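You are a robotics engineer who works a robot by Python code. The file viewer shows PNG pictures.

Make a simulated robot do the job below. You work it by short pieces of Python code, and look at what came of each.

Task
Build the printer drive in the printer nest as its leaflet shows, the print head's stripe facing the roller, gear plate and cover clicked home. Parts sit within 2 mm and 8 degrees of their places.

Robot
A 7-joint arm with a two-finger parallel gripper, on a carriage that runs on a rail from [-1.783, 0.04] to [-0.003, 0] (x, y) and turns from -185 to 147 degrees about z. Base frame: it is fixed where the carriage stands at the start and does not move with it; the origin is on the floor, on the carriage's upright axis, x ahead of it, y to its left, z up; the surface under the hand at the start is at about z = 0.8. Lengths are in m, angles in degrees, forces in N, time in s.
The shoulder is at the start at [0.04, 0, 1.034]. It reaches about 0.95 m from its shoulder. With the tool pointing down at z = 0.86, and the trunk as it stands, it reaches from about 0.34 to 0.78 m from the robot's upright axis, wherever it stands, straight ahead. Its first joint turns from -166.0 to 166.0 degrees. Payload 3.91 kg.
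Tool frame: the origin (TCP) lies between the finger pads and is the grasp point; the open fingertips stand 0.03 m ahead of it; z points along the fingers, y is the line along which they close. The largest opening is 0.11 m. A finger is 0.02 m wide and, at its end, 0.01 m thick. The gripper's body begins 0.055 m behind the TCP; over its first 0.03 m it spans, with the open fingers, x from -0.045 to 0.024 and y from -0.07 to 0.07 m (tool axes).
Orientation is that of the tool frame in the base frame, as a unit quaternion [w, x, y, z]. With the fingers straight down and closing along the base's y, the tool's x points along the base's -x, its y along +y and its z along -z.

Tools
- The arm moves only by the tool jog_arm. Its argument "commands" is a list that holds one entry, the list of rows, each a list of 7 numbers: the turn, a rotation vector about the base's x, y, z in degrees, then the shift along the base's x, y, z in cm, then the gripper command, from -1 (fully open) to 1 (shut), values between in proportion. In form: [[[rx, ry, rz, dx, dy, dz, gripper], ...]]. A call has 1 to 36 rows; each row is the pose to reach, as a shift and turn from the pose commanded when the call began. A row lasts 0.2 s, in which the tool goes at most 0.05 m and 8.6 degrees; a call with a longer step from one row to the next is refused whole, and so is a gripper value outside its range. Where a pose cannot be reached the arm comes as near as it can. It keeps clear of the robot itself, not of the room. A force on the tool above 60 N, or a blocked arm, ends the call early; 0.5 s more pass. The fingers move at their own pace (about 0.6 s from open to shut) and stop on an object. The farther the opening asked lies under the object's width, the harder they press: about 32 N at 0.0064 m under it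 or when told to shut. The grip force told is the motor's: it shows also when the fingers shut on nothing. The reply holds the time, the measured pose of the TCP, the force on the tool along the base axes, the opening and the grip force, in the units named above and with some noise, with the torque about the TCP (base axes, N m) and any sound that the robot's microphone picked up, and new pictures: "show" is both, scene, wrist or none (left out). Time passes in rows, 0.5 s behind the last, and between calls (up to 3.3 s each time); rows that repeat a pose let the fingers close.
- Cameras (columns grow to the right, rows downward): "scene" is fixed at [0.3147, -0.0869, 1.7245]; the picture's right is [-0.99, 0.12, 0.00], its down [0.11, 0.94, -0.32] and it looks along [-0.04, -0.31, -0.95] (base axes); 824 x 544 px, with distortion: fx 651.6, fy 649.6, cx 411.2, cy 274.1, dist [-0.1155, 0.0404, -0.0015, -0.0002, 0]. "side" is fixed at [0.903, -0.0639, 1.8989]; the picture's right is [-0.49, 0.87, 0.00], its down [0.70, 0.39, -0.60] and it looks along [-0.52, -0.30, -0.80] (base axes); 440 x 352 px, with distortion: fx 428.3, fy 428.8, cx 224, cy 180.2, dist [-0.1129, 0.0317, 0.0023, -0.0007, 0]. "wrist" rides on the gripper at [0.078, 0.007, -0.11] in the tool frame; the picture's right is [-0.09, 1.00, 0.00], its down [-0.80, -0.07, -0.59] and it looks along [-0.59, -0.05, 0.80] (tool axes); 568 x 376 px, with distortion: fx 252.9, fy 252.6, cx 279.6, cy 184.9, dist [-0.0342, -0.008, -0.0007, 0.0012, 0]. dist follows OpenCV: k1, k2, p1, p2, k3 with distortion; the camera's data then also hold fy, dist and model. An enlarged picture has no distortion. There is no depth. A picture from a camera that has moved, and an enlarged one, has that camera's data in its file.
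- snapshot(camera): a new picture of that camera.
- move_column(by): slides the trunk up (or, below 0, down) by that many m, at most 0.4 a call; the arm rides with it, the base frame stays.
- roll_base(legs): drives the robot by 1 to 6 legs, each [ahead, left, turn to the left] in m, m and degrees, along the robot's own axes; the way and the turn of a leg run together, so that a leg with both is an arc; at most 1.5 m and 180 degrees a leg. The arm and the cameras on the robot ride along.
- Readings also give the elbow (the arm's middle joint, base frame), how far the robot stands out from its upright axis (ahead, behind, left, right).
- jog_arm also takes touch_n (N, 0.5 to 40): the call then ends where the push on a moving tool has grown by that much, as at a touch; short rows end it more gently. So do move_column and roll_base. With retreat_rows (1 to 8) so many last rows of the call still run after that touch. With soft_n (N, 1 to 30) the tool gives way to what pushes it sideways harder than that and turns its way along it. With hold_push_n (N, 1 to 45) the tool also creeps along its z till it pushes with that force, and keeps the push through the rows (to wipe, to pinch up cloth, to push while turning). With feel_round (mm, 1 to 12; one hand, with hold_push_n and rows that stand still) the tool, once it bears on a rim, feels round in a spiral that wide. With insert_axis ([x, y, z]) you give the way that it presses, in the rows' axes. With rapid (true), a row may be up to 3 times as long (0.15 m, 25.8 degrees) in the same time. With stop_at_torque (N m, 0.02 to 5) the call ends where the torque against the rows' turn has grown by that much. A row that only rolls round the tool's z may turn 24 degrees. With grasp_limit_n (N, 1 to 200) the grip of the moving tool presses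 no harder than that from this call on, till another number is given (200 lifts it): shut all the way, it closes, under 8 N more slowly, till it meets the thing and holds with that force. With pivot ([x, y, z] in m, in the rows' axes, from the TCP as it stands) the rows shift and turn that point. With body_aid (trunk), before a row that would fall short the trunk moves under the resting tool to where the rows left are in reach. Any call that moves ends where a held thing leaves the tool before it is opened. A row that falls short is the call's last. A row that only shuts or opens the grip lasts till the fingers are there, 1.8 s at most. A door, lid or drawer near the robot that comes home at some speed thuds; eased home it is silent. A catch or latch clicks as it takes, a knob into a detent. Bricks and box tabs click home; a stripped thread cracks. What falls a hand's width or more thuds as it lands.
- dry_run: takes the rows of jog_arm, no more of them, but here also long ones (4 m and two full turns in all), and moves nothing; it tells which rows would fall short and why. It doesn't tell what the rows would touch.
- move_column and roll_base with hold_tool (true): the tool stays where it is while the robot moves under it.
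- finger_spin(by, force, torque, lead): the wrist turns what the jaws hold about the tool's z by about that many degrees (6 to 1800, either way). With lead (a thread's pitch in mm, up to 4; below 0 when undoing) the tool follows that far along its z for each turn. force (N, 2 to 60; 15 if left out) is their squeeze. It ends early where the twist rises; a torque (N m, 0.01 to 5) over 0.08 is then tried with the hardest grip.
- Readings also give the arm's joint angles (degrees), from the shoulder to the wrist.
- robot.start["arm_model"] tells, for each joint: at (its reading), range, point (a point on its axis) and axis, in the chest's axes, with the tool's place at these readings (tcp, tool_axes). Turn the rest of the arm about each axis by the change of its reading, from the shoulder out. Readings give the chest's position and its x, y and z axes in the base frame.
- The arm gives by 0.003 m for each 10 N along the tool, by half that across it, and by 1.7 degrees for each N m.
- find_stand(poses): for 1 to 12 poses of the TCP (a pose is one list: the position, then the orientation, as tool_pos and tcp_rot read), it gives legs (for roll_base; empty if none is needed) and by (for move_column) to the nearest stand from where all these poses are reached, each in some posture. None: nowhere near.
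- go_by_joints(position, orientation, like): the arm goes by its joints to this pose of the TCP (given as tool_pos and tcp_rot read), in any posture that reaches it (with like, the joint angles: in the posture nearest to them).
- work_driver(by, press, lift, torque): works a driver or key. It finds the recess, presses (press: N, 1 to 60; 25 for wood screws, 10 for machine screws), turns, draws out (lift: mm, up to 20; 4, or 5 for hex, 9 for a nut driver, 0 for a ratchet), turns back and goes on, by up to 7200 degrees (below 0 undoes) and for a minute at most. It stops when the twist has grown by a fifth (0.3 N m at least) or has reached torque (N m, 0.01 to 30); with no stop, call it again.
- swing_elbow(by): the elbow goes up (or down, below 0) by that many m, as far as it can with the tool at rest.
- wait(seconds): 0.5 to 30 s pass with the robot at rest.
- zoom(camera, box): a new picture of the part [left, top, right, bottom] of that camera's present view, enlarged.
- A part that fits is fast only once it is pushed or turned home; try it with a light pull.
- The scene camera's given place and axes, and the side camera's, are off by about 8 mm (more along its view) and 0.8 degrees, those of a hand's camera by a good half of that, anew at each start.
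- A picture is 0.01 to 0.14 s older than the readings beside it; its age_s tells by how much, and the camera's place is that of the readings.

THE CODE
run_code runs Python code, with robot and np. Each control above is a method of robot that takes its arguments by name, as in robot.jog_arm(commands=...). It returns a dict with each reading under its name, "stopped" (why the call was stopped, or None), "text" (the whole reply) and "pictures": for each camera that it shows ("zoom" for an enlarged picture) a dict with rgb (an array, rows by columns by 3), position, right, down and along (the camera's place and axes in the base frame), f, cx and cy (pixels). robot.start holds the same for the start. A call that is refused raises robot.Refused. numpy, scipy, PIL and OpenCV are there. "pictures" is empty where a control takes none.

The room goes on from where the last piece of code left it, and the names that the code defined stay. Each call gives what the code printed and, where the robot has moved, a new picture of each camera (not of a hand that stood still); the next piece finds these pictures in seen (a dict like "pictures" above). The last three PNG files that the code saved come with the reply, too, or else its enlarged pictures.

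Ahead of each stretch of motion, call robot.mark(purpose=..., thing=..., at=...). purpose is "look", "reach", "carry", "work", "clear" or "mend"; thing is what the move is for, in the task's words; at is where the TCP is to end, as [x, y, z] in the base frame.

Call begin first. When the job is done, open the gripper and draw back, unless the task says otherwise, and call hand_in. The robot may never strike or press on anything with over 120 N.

Request:
begin()

```text
The code runs in /workdir/runs/start0.
time: 0.0
tool_pos: [0.0329, -0.4254, 1.1532]
tcp_rot: [0.0, -0.001, 1.0, 0.0]
wrist_force: [0.1, -0.8, 0.2]
torque: [0.0, 0.0, 0.01]
width: 0.1099
gripper_force: 0.0
joint angles: [87.3, 4.5, -4.1, 99.8, 0.3, 75.7, -91.5]
elbow: [0.0421, -0.0649, 1.4114]
trunk travel left (down, up): [-0.479, 0.111]
robot x, y, heading: [0.0022, 0.0041, -0.0]
stands out: [0.21, 1.995, 0.229, 0.495]
chest position: [0.0001, -0.0003, 1.0338]
chest axes: [[1.0, 0.0, 0.0], [0.0, 1.0, 0.0], [0.0, 0.0, 1.0]]
at 0 s; pictures: scene, wrist, side
```

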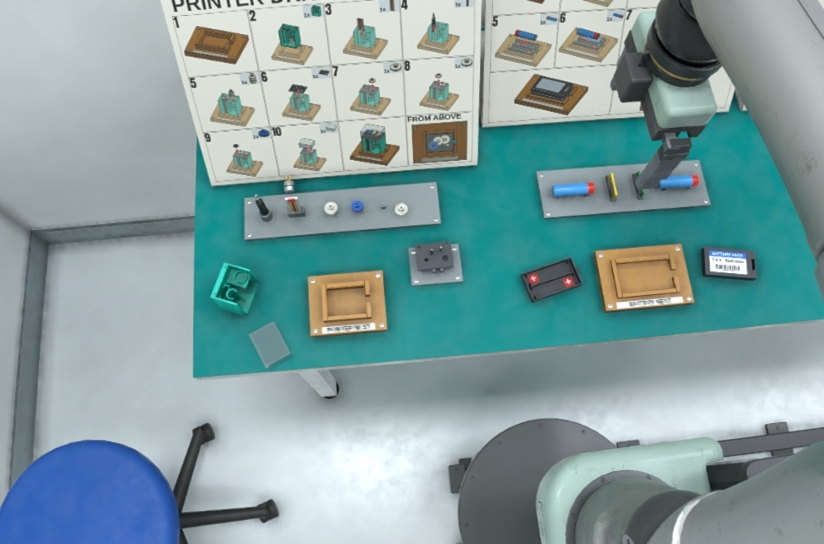

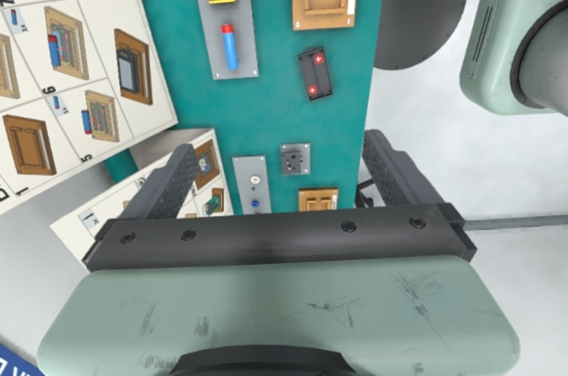

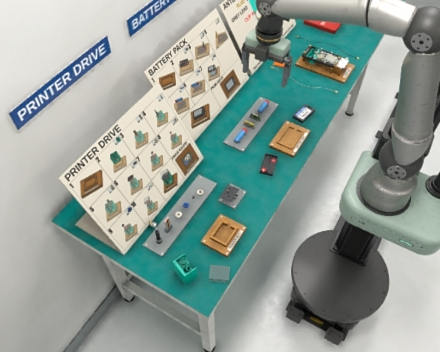

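```python
from PIL import Image
import cv2
print(robot.start.keys())
print(robot.start['arm_model'])
def sv(p,name):
    Image.fromarray(p['rgb']).save(name)
def Z(cam,box,name=None):
    r=robot.zoom(camera=cam,box=box)
    p=r['pictures']['zoom']
    if name: sv(p,name)
    return p
p=Z('scene',[160,0,330,125],'a.png'); print(p['rgb'].shape,{k:v for k,v in p.items() if k!='rgb'})
p=Z('scene',[320,0,490,125],'b.png')
p=Z('scene',[190,105,350,195],'c.png')
print({k:{a:b for a,b in v.items() if a!='rgb'} for k,v in robot.start['pictures'].items()})
```

```text
dict_keys(['stopped', 'text', 'time', 'tool_pos', 'tcp_rot', 'wrist_force', 'torque', 'width', 'gripper_force', 'joint angles', 'elbow', 'trunk travel left (down, up)', 'robot x, y, heading', 'stands out', 'chest position', 'chest axes', 'pictures', 'arm_model'])
{'at': [87.34, 4.49, -4.06, 99.81, 0.32, 75.71, -91.46], 'range': [[-164.0, 164.0], [-84.0, 118.0], [-147.0, 147.0], [2.0, 147.0], [-164.0, 164.0], [-115.0, 115.0], [-172.0, 172.0]], 'point': [[0.04, 0.0, -0.16], [0.04, 0.0, 0.0], [0.0404, -0.0089, 0.1137], [0.0405, -0.0674, 0.3759], [0.0376, -0.1883, 0.3841], [0.0315, -0.4255, 0.3237], [0.0315, -0.4255, 0.2537]], 'axis': [[0.0, 0.0, -1.0], [0.9989, 0.0465, 0.0], [0.0036, -0.0782, 0.9969], [0.9997, -0.0241, -0.0055], [-0.0247, -0.9688, -0.2468], [0.9997, -0.0255, -0.0001], [-0.0001, -0.0001, -1.0]], 'slides': [False, False, False, False, False, False, False], 'tcp': [0.0315, -0.4255, 0.1187], 'tool_axes': [[-1.0, 0.0001, 0.0001], [0.0001, 1.0, -0.0001], [-0.0001, -0.0001, -1.0]]}
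(543, 824, 3) {'position': array([ 0.3147, -0.0869,  1.7245]), 'right': array([-0.9934,  0.115 ,  0.    ]), 'down': array([ 0.1091,  0.9423, -0.3164]), 'along': array([-0.0364, -0.3143, -0.9486]), 'f': 2646.9, 'cx': 1106.0, 'cy': 1154.4, 'age_s': 0.078}
{'scene': {'position': array([ 0.3147, -0.0869,  1.7245]), 'right': array([-0.9934,  0.115 ,  0.    ]), 'down': array([ 0.1091,  0.9423, -0.3164]), 'along': array([-0.0364, -0.3143, -0.9486]), 'f': 651.6, 'cx': 411.2, 'cy': 274.1, 'fy': 649.6, 'dist': array([-0.1155,  0.0404, -0.0015, -0.0002,  0.    ]), 'model': 'radial', 'age_s': 0.078}, 'wrist': {'position': array([-0.0473, -0.4181,  1.2632]), 'right': array([ 8.93e-02,  9.96e-01, -3.00e-04]), 'down': array([ 0.8007, -0.0716,  0.5947]), 'along': array([ 0.5924, -0.0533, -0.8038]), 'f': 252.9, 'cx': 279.6, 'cy': 184.9, 'fy': 252.6, 'dist': array([-0.0342, -0.008 , -0.0007,  0.0012,  0.    ]), 'model': 'radial', 'age_s': 0.052}, 'side': {'position': array([ 0.903 , -0.0639,  1.8989]), 'right': array([-0.4911,  0.8711,  0.    ]), 'down': array([ 0.6961,  0.3924, -0.6012]), 'along': array([-0.5237, -0.2952, -0.7991]), 'f': 428.3, 'cx': 224.0, 'cy': 180.2, 'fy': 428.8, 'dist': array([-0.1129,  0.0317,  0.0023, -0.0007,  0.    ]), 'model': 'radial', 'age_s': 0.117}}
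at 0 s; pictures: a.png, b.png, c.png
```

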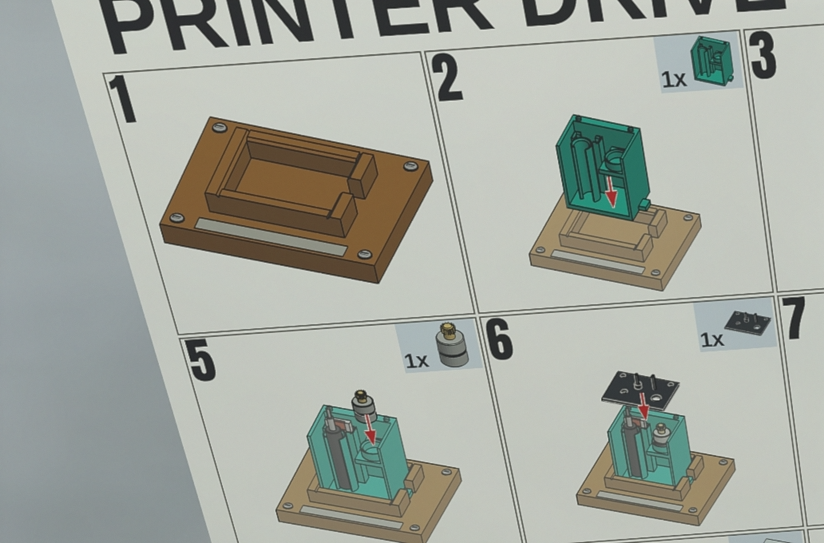

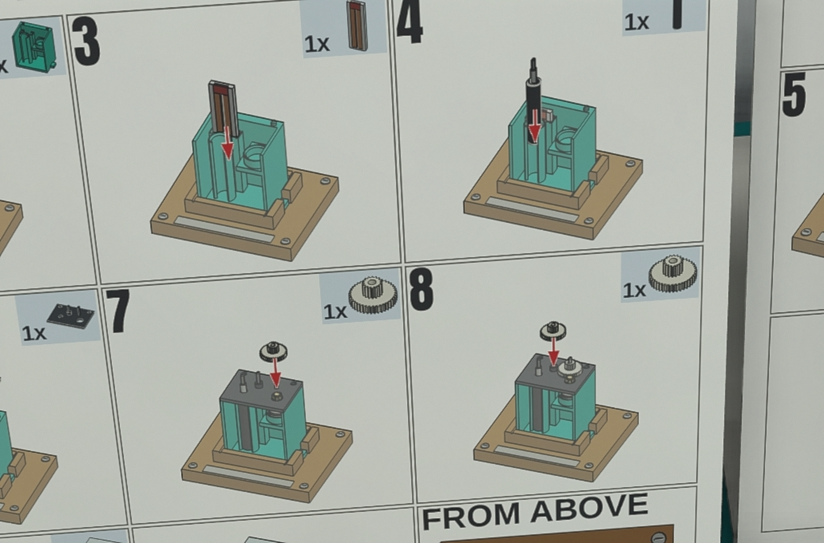

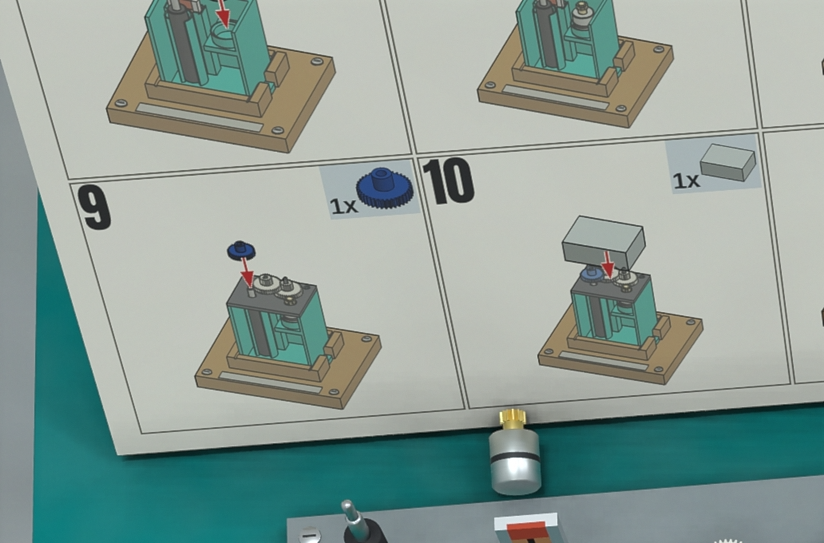

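```python
def montage(ps,name,cols=2):
    ims=[p['rgb'] if isinstance(p,dict) else p for p in ps]
    h=max(i.shape[0] for i in ims); w=max(i.shape[1] for i in ims)
    rows=(len(ims)+cols-1)//cols
    M=np.zeros((rows*h,cols*w,3),np.uint8)
    for k,i in enumerate(ims):
        M[(k//cols)*h:(k//cols)*h+i.shape[0],(k%cols)*w:(k%cols)*w+i.shape[1]]=i
    Image.fromarray(M).save(name)
def ZC(cam,c,w,name=None):
    asp={'scene':544/824,'side':352/440,'wrist':376/568}[cam]
    return Z(cam,[c[0]-w/2,c[1]-w*asp/2,c[0]+w/2,c[1]+w*asp/2],name)
montage([ZC('scene',(292,38),90),ZC('scene',(366,33),90),ZC('scene',(440,32),90),ZC('scene',(235,102),90)],'a.png')
montage([ZC('scene',(305,96),90),ZC('scene',(372,90),90),ZC('scene',(442,86),90),ZC('scene',(245,152),90)],'b.png')
montage([ZC('scene',(312,148),90),ZC('scene',(374,143),80),ZC('scene',(440,141),80),ZC('scene',(440,141),40)],'c.png')
```

```text
at 0 s; pictures: a.png, b.png, c.png
```

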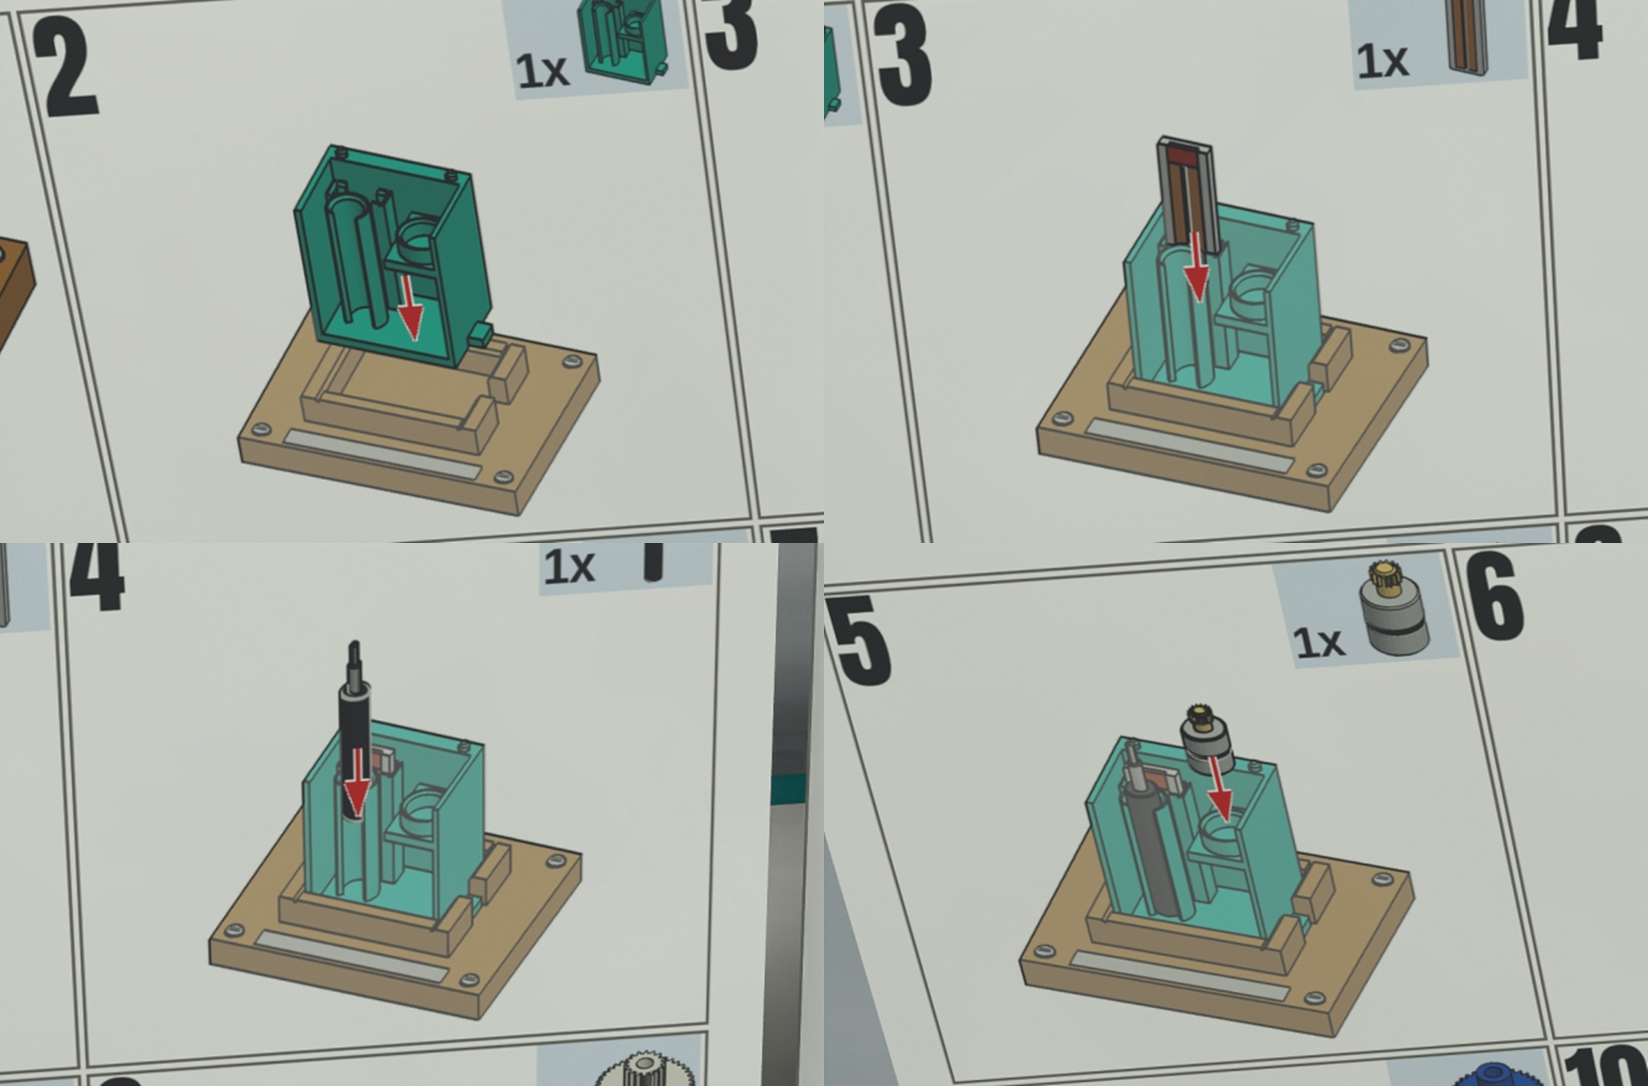

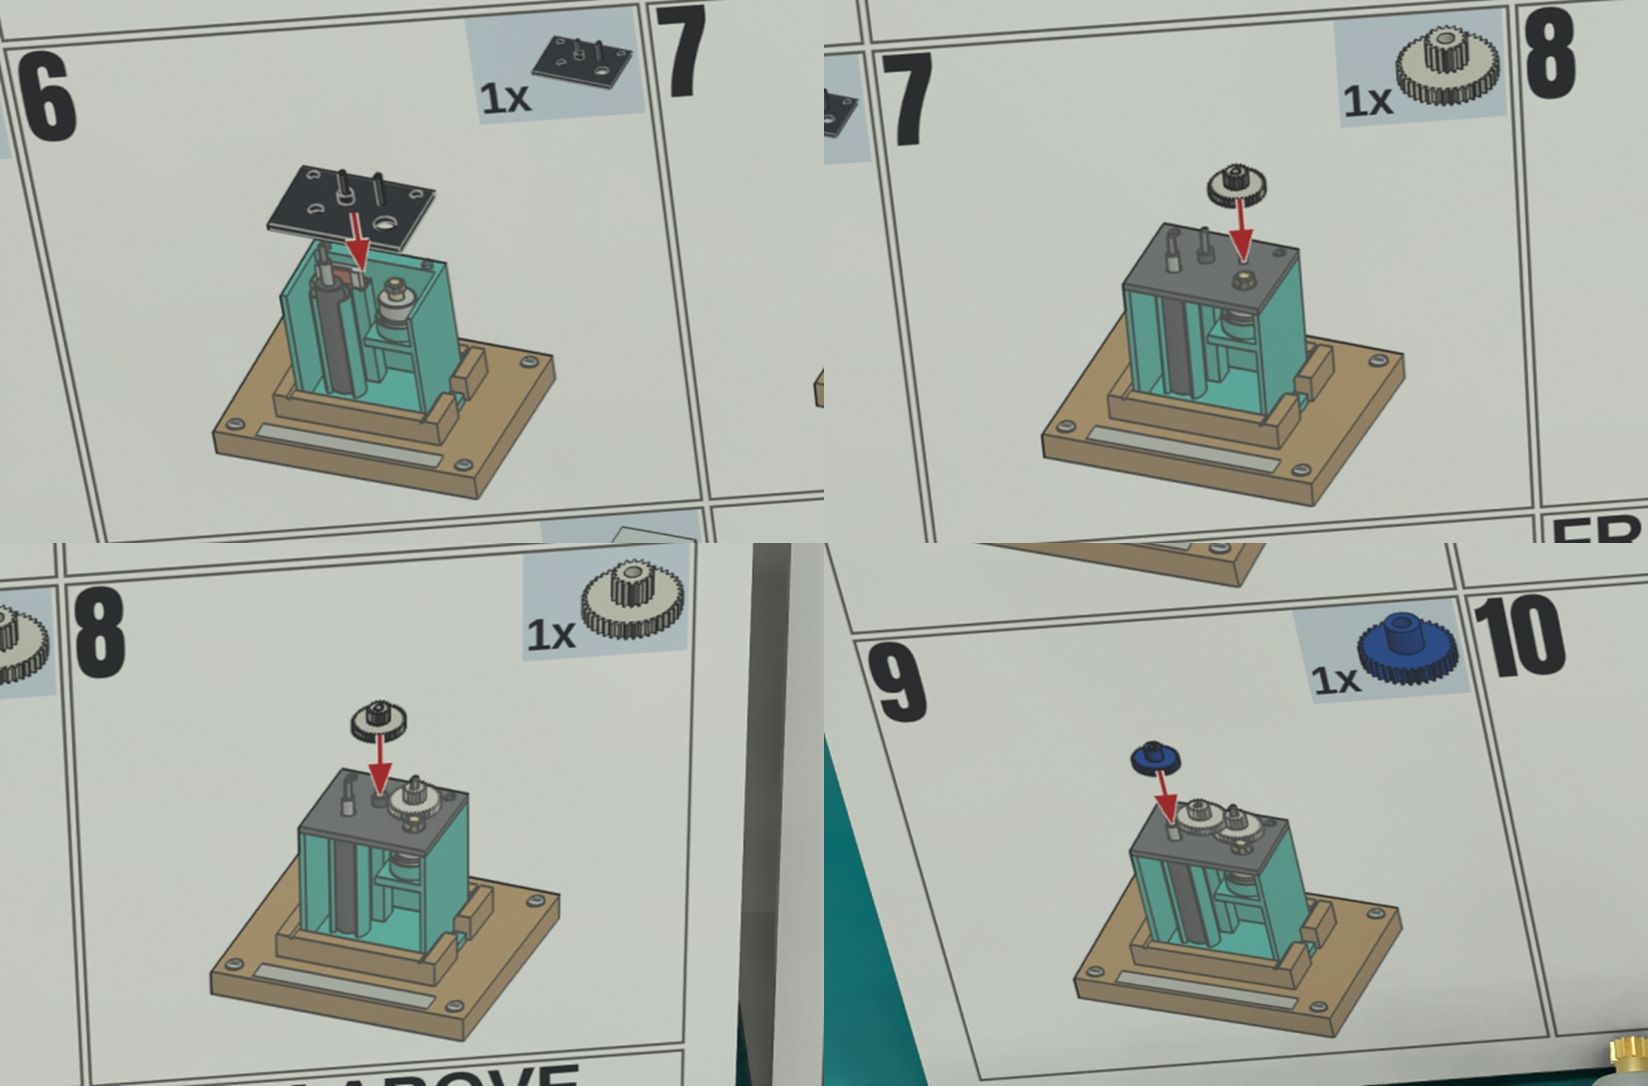

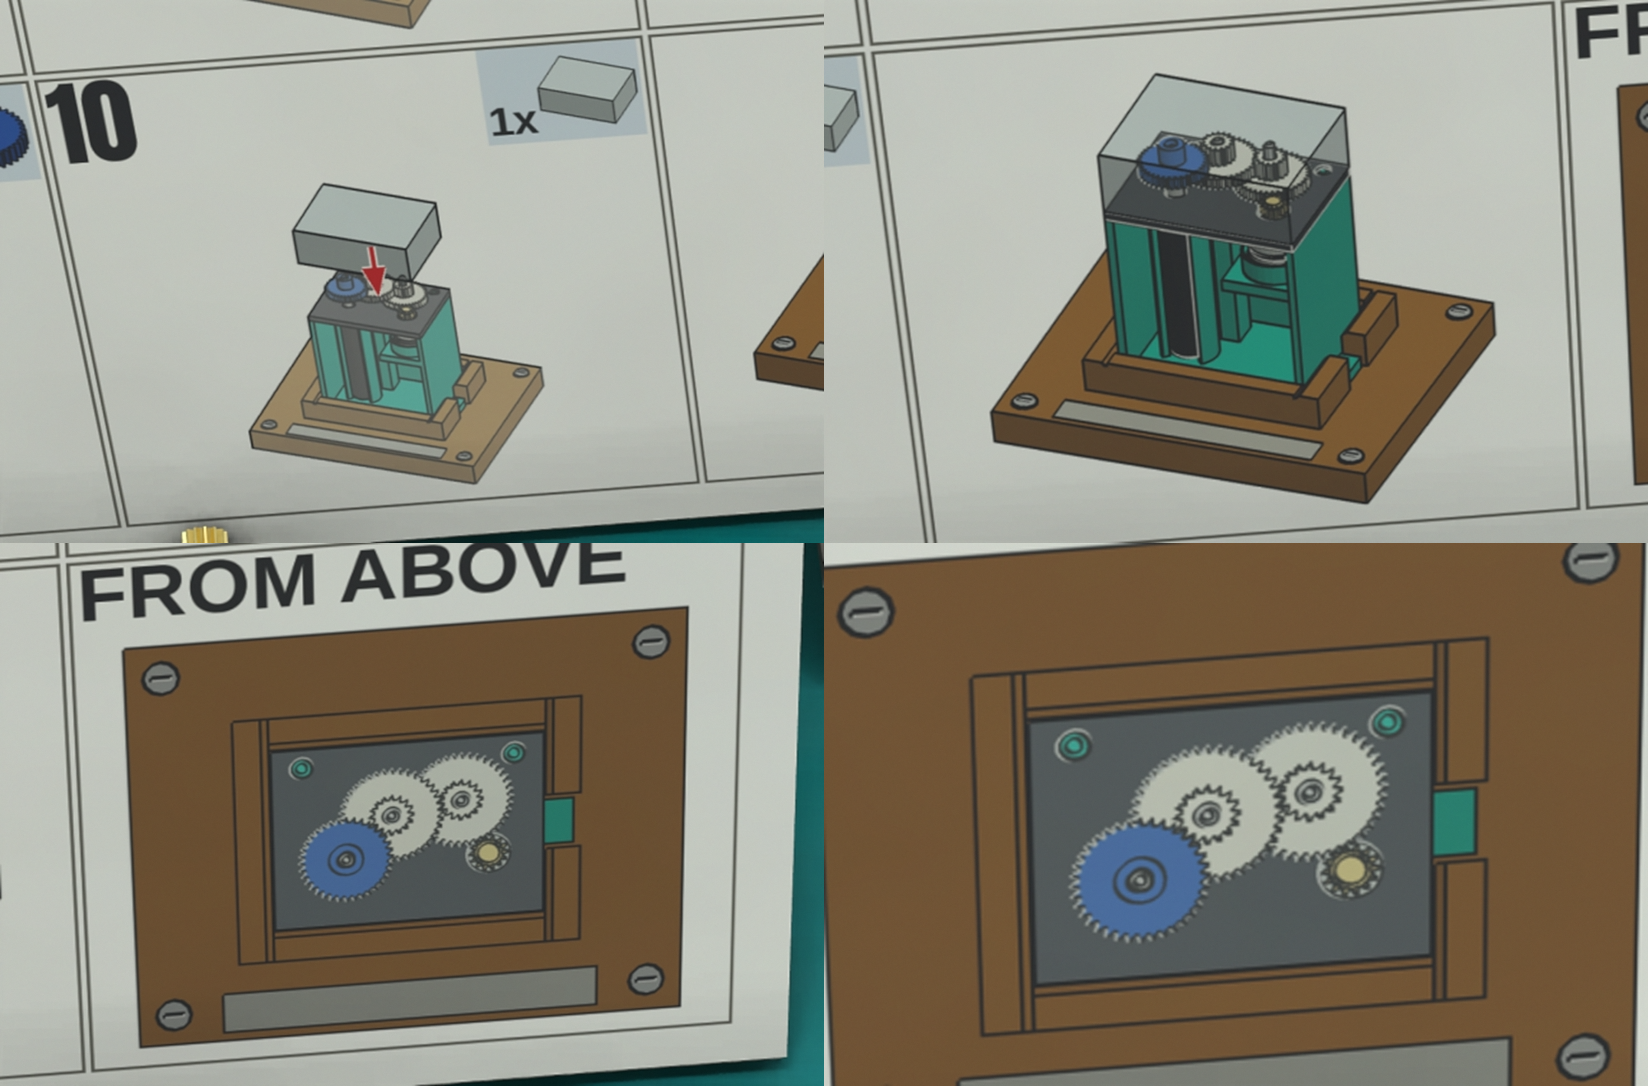

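```python
montage([ZC('scene',(236,289),100),ZC('scene',(348,302),120),ZC('scene',(436,262),80),ZC('scene',(270,344),90)],'a.png')
montage([ZC('scene',(280,200),90),ZC('scene',(345,206),60),ZC('scene',(393,208),60),ZC('scene',(340,260),300)],'b.png')
montage([ZC('side',(184,266),45),ZC('side',(224,235),60),ZC('side',(232,195),40),ZC('side',(162,230),45),ZC('side',(190,204),45),ZC('side',(219,273),40)],'c.png',3)
```

```text
at 0 s; pictures: a.png, b.png, c.png
```

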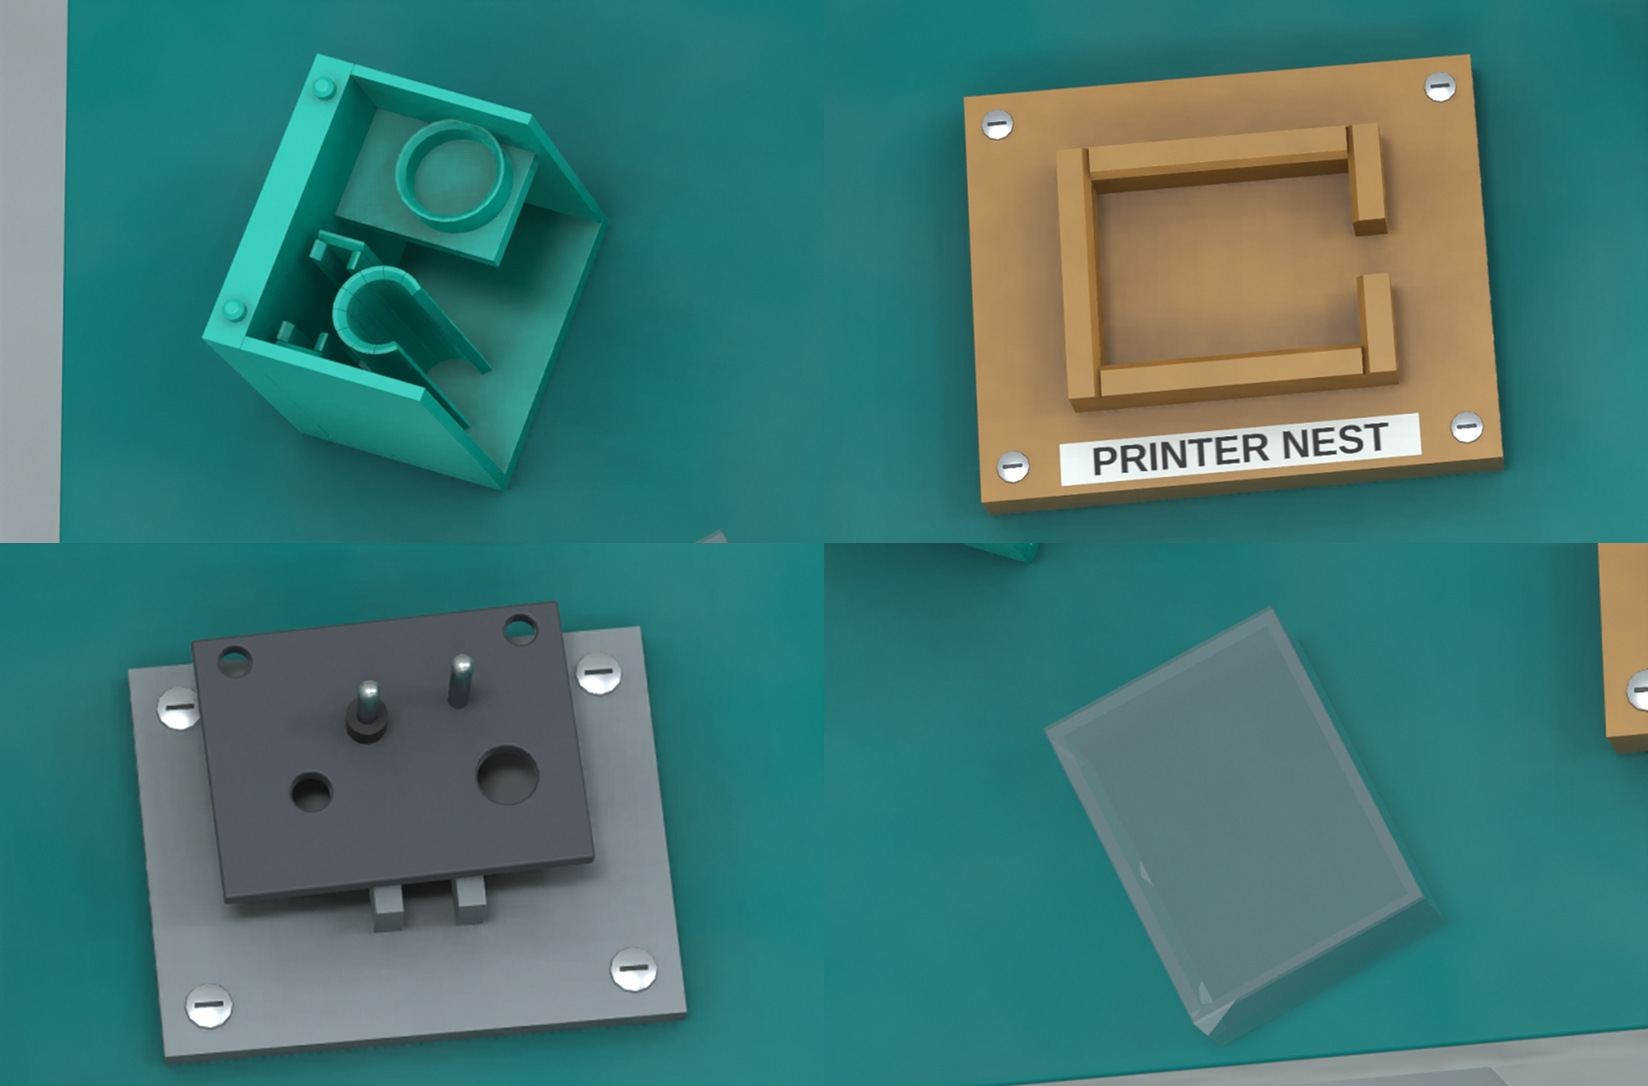

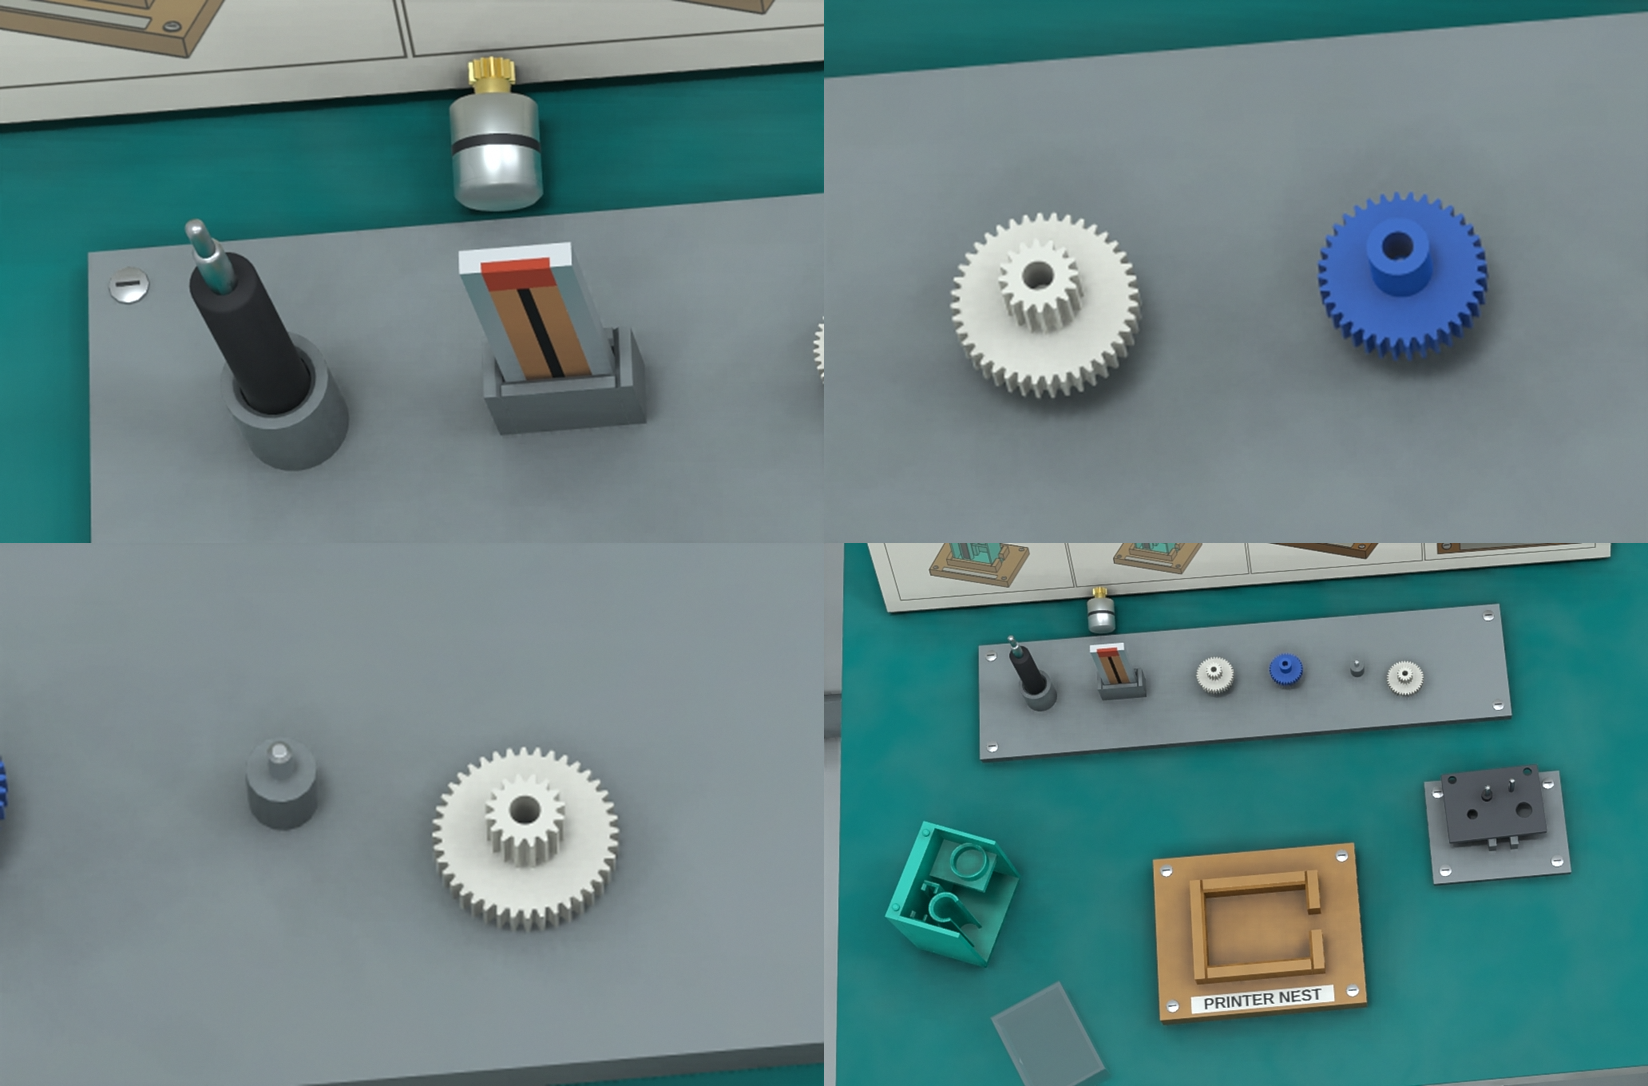

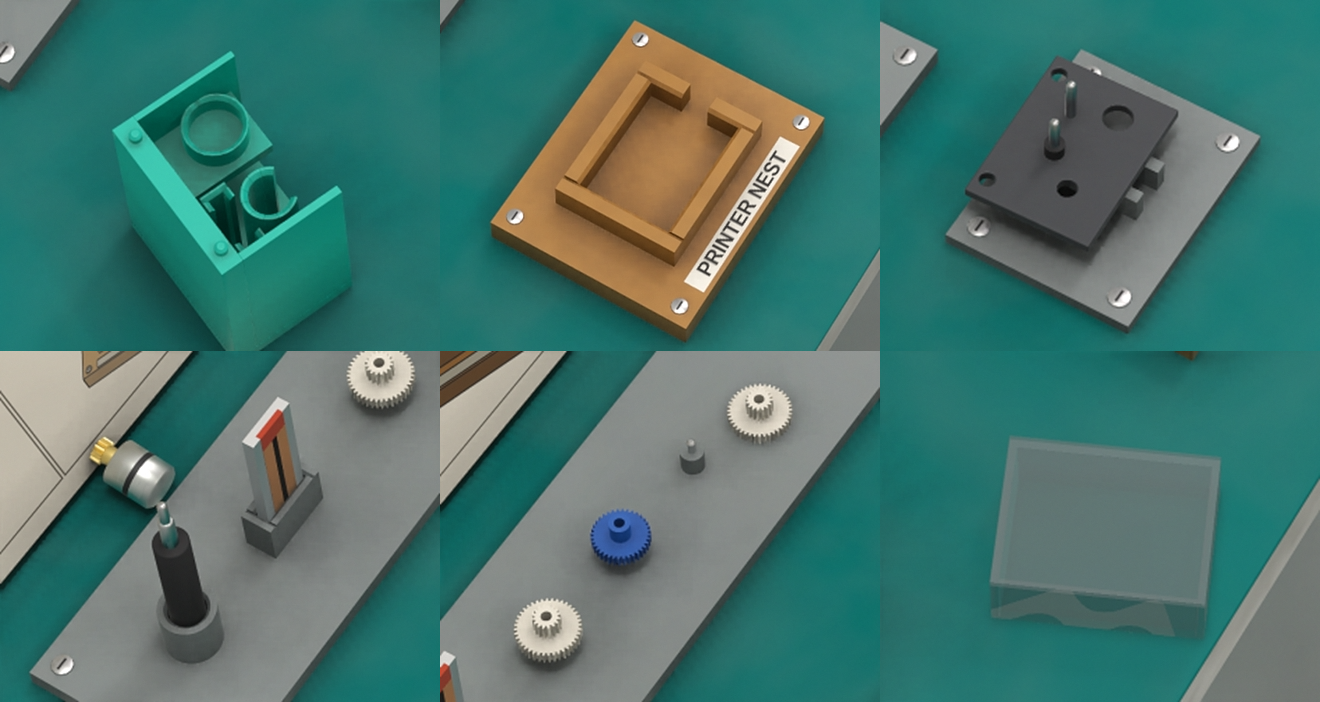

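```python
import time
for i in range(6):
    r=robot.snapshot(camera='wrist')
    if i==0: print(r.keys(), r['text'])
    print(r.get('tool_pos'),r.get('tcp_rot'),{k:v for k,v in r['pictures']['wrist'].items() if k in('position','right','along')})
montage([ZC('scene',(395,67),22),ZC('scene',(466,61),22),ZC('scene',(263,133),22),ZC('scene',(331,208),22),ZC('scene',(401.5,209.5),22),ZC('scene',(357,206),22)],'a.png',3)
montage([ZC('wrist',(293,160),95),ZC('wrist',(255,185),95),ZC('wrist',(170,170),140),ZC('wrist',(390,160),140)],'b.png',2)
montage([ZC('scene',(660,170),100),ZC('scene',(660,100),250),ZC('side',(268,60),90),ZC('side',(130,170),190)],'c.png',2)
```

```text
dict_keys(['stopped', 'text', 'taken', 'pictures']) taken
None None {'position': array([-0.0473, -0.4181,  1.2632]), 'right': array([ 8.93e-02,  9.96e-01, -3.00e-04]), 'along': array([ 0.5924, -0.0533, -0.8038])}
None None {'position': array([-0.0473, -0.4181,  1.2632]), 'right': array([ 8.93e-02,  9.96e-01, -3.00e-04]), 'along': array([ 0.5924, -0.0533, -0.8038])}
None None {'position': array([-0.0473, -0.4181,  1.2632]), 'right': array([ 8.93e-02,  9.96e-01, -3.00e-04]), 'along': array([ 0.5924, -0.0533, -0.8038])}
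None None {'position': array([-0.0473, -0.4181,  1.2632]), 'right': array([ 8.93e-02,  9.96e-01, -3.00e-04]), 'along': array([ 0.5924, -0.0533, -0.8038])}
None None {'position': array([-0.0473, -0.4181,  1.2632]), 'right': array([ 8.93e-02,  9.96e-01, -3.00e-04]), 'along': array([ 0.5924, -0.0533, -0.8038])}
None None {'position': array([-0.0473, -0.4181,  1.2632]), 'right': array([ 8.93e-02,  9.96e-01, -3.00e-04]), 'along': array([ 0.5924, -0.0533, -0.8038])}
at 0 s; pictures: b.png, c.png
```

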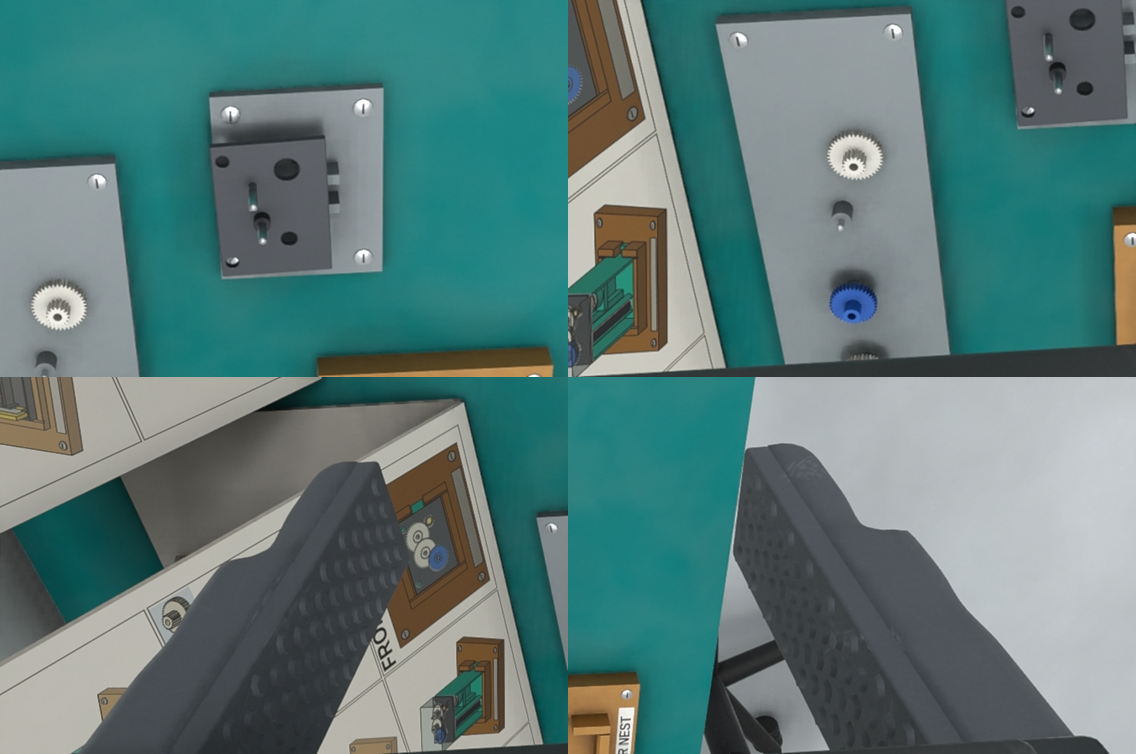

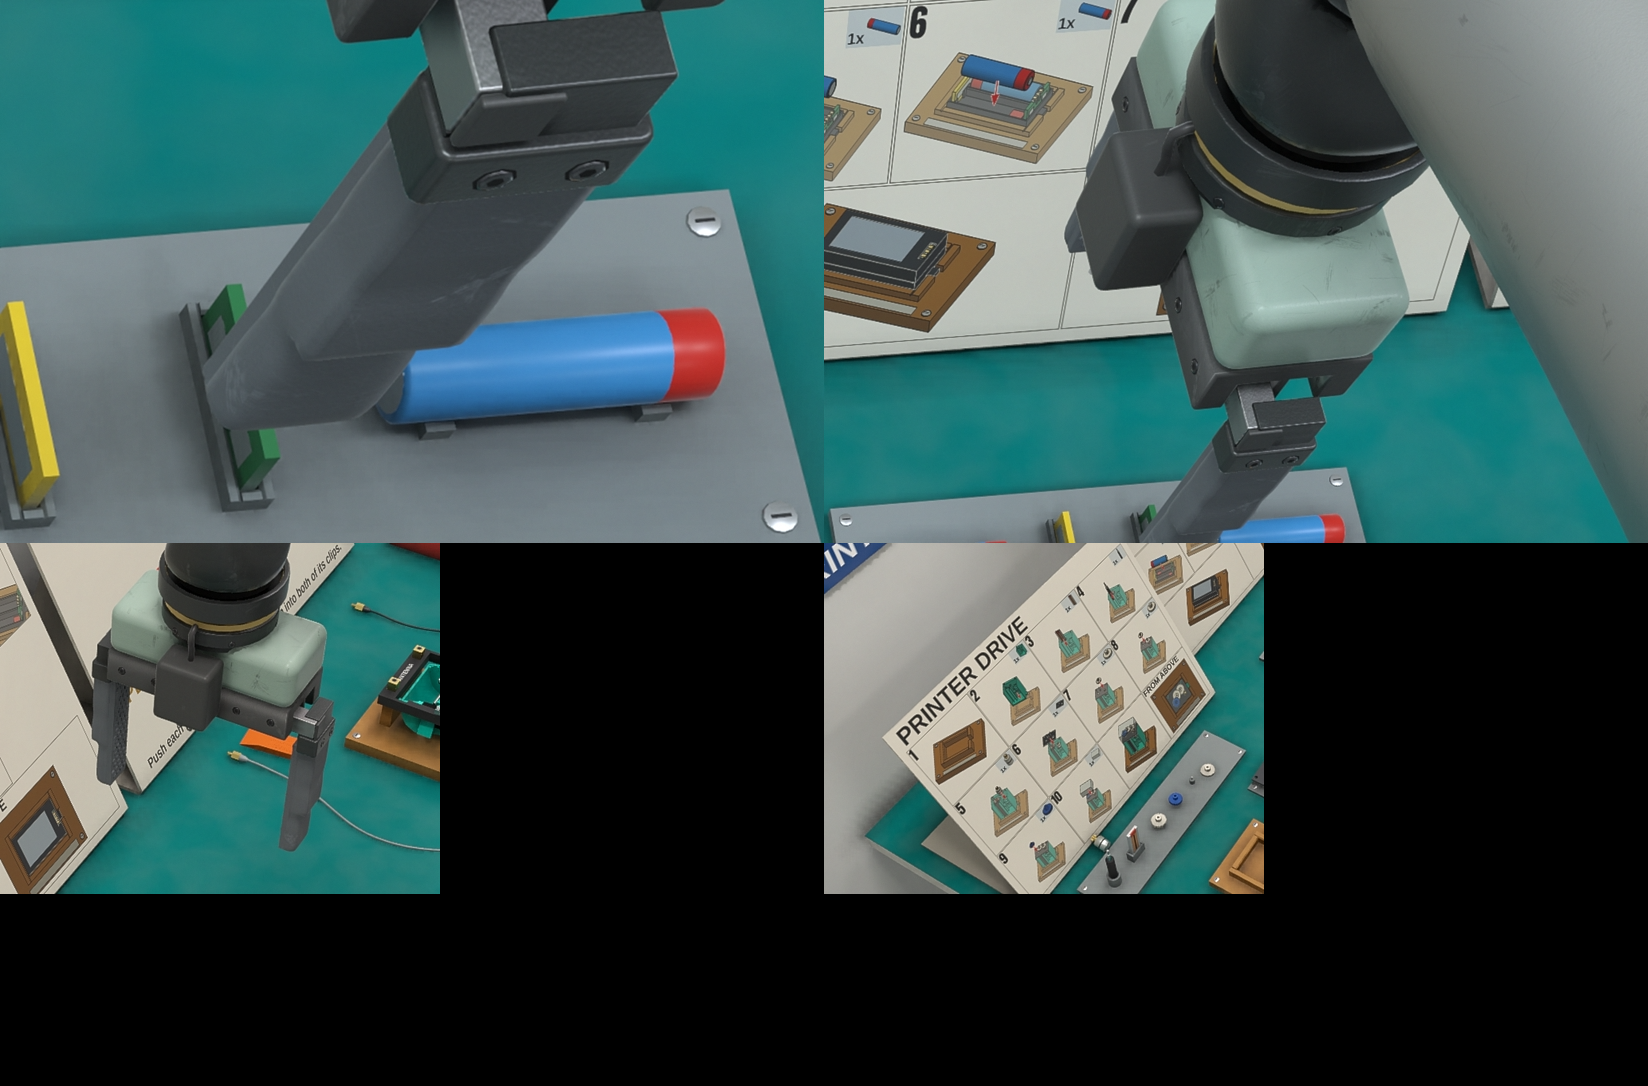

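View /workdir/runs/start0/a.png

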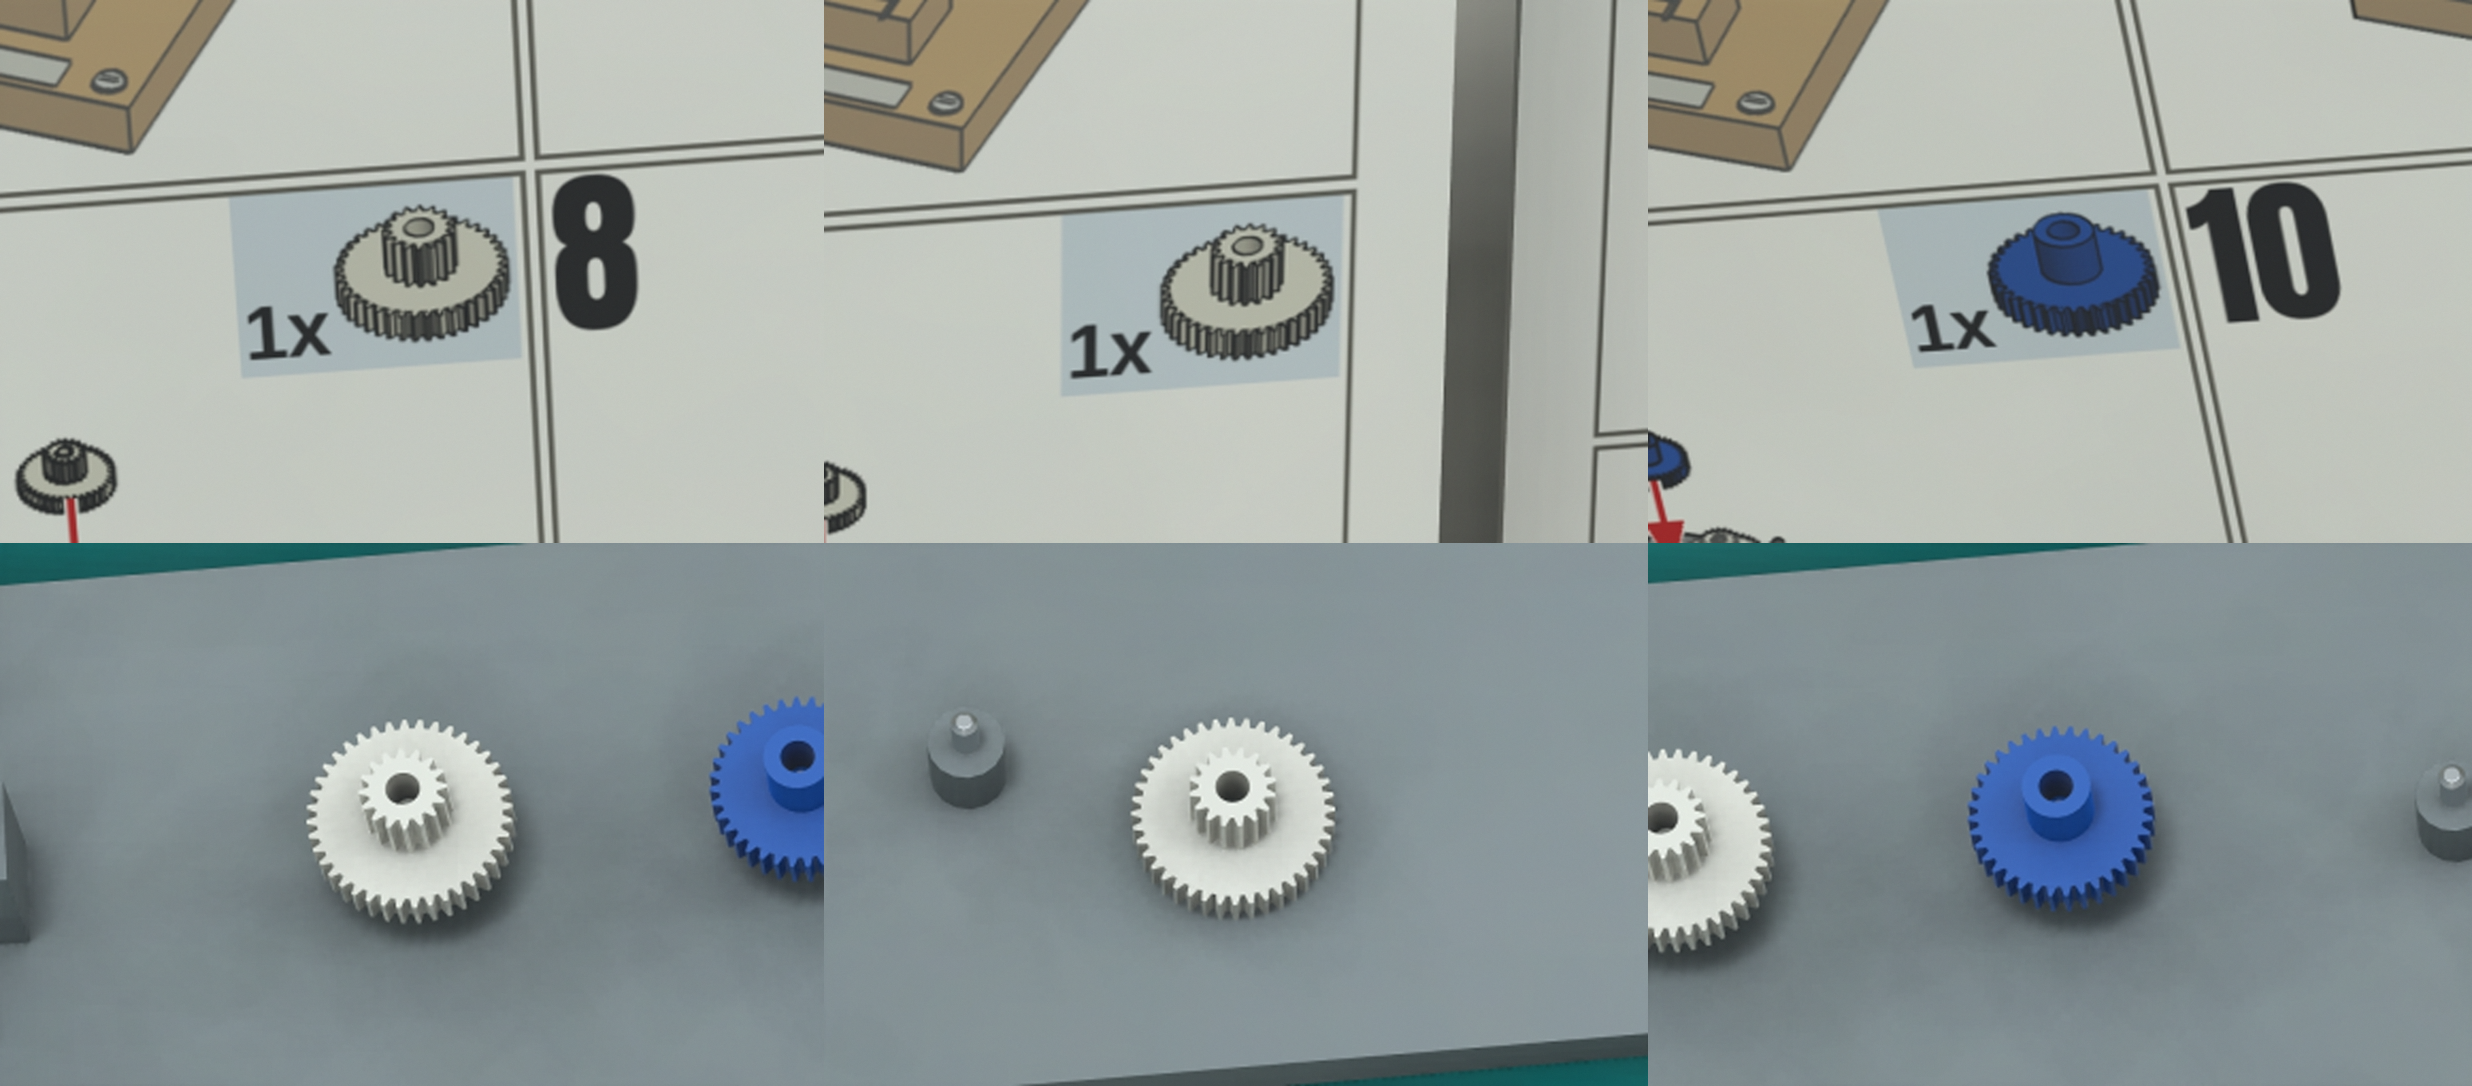

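```python
from scipy.spatial.transform import Rotation as Rot
import pickle,os
SZ={'scene':(824,544),'side':(440,352),'wrist':(568,376)}
F0={'scene':651.6,'side':428.3,'wrist':252.9}
VIEWS={}
def mosaic(cam,box=None,mag=6,name=None):
    W,H=SZ[cam]
    if box is None: box=[0,0,W,H]
    tw,th=W/mag,H/mag
    nx=max(1,int(np.ceil((box[2]-box[0]-tw)/(tw*0.85)))+1); ny=max(1,int(np.ceil((box[3]-box[1]-th)/(th*0.85)))+1)
    xs=np.linspace(box[0],max(box[0],box[2]-tw),nx); ys=np.linspace(box[1],max(box[1],box[3]-th),ny)
    T=[]
    for y in ys:
        for x in xs:
            T.append(Z(cam,[float(x),float(y),float(min(W,x+tw)),float(min(H,y+th))]))
    f=F0[cam]*mag
    u0=min(-t['cx']/t['f'] for t in T); u1=max((t['rgb'].shape[1]-t['cx'])/t['f'] for t in T)
    v0=min(-t['cy']/t['f'] for t in T); v1=max((t['rgb'].shape[0]-t['cy'])/t['f'] for t in T)
    cx=float(np.round(-u0*f)); cy=float(np.round(-v0*f)); w=int((u1-u0)*f)+1; h=int((v1-v0)*f)+1
    acc=np.zeros((h,w,3),np.float32); wt=np.zeros((h,w),np.float32)
    for t in T:
        s=f/t['f']; hh,ww=t['rgb'].shape[:2]
        ox=cx-s*t['cx']; oy=cy-s*t['cy']
        x0=max(0,int(ox)-1); y0=max(0,int(oy)-1); x1=min(w,int(ox+s*ww)+2); y1=min(h,int(oy+s*hh)+2)
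        A=np.array([[s,0,ox-x0],[0,s,oy-y0]])
        m=np.minimum.outer(np.minimum(np.arange(hh),np.arange(hh)[::-1]),np.minimum(np.arange(ww),np.arange(ww)[::-1])).astype(np.float32)
        m=np.clip(m-1,0,30)
        im=cv2.warpAffine(t['rgb'].astype(np.float32),A,(x1-x0,y1-y0),flags=cv2.INTER_CUBIC,borderMode=cv2.BORDER_REPLICATE)
        mm=cv2.warpAffine(m,A,(x1-x0,y1-y0))
        acc[y0:y1,x0:x1]+=im*mm[...,None]; wt[y0:y1,x0:x1]+=mm
    img=np.clip(acc/np.maximum(wt,1e-6)[...,None],0,255).astype(np.uint8)
    t=T[0]
    V=dict(cam=cam,rgb=img,f=f,cx=cx,cy=cy,pos=np.array(t['position']),R=np.array([t['right'],t['down'],t['along']]).T)
    if name: VIEWS[name]=V; V['name']=name
    return V
t0=time.time(); S0=mosaic('scene',[150,0,824,390],name='S0'); print(time.time()-t0,S0['rgb'].shape,S0['cx'],S0['cy'])
Image.fromarray(S0['rgb']).resize((S0['rgb'].shape[1]//3,S0['rgb'].shape[0]//3),Image.LANCZOS).save('a.png')
```

```text
25.767744064331055 (2491, 4265, 3) 1636.0 1745.0
at 0 s; pictures: a.png
```

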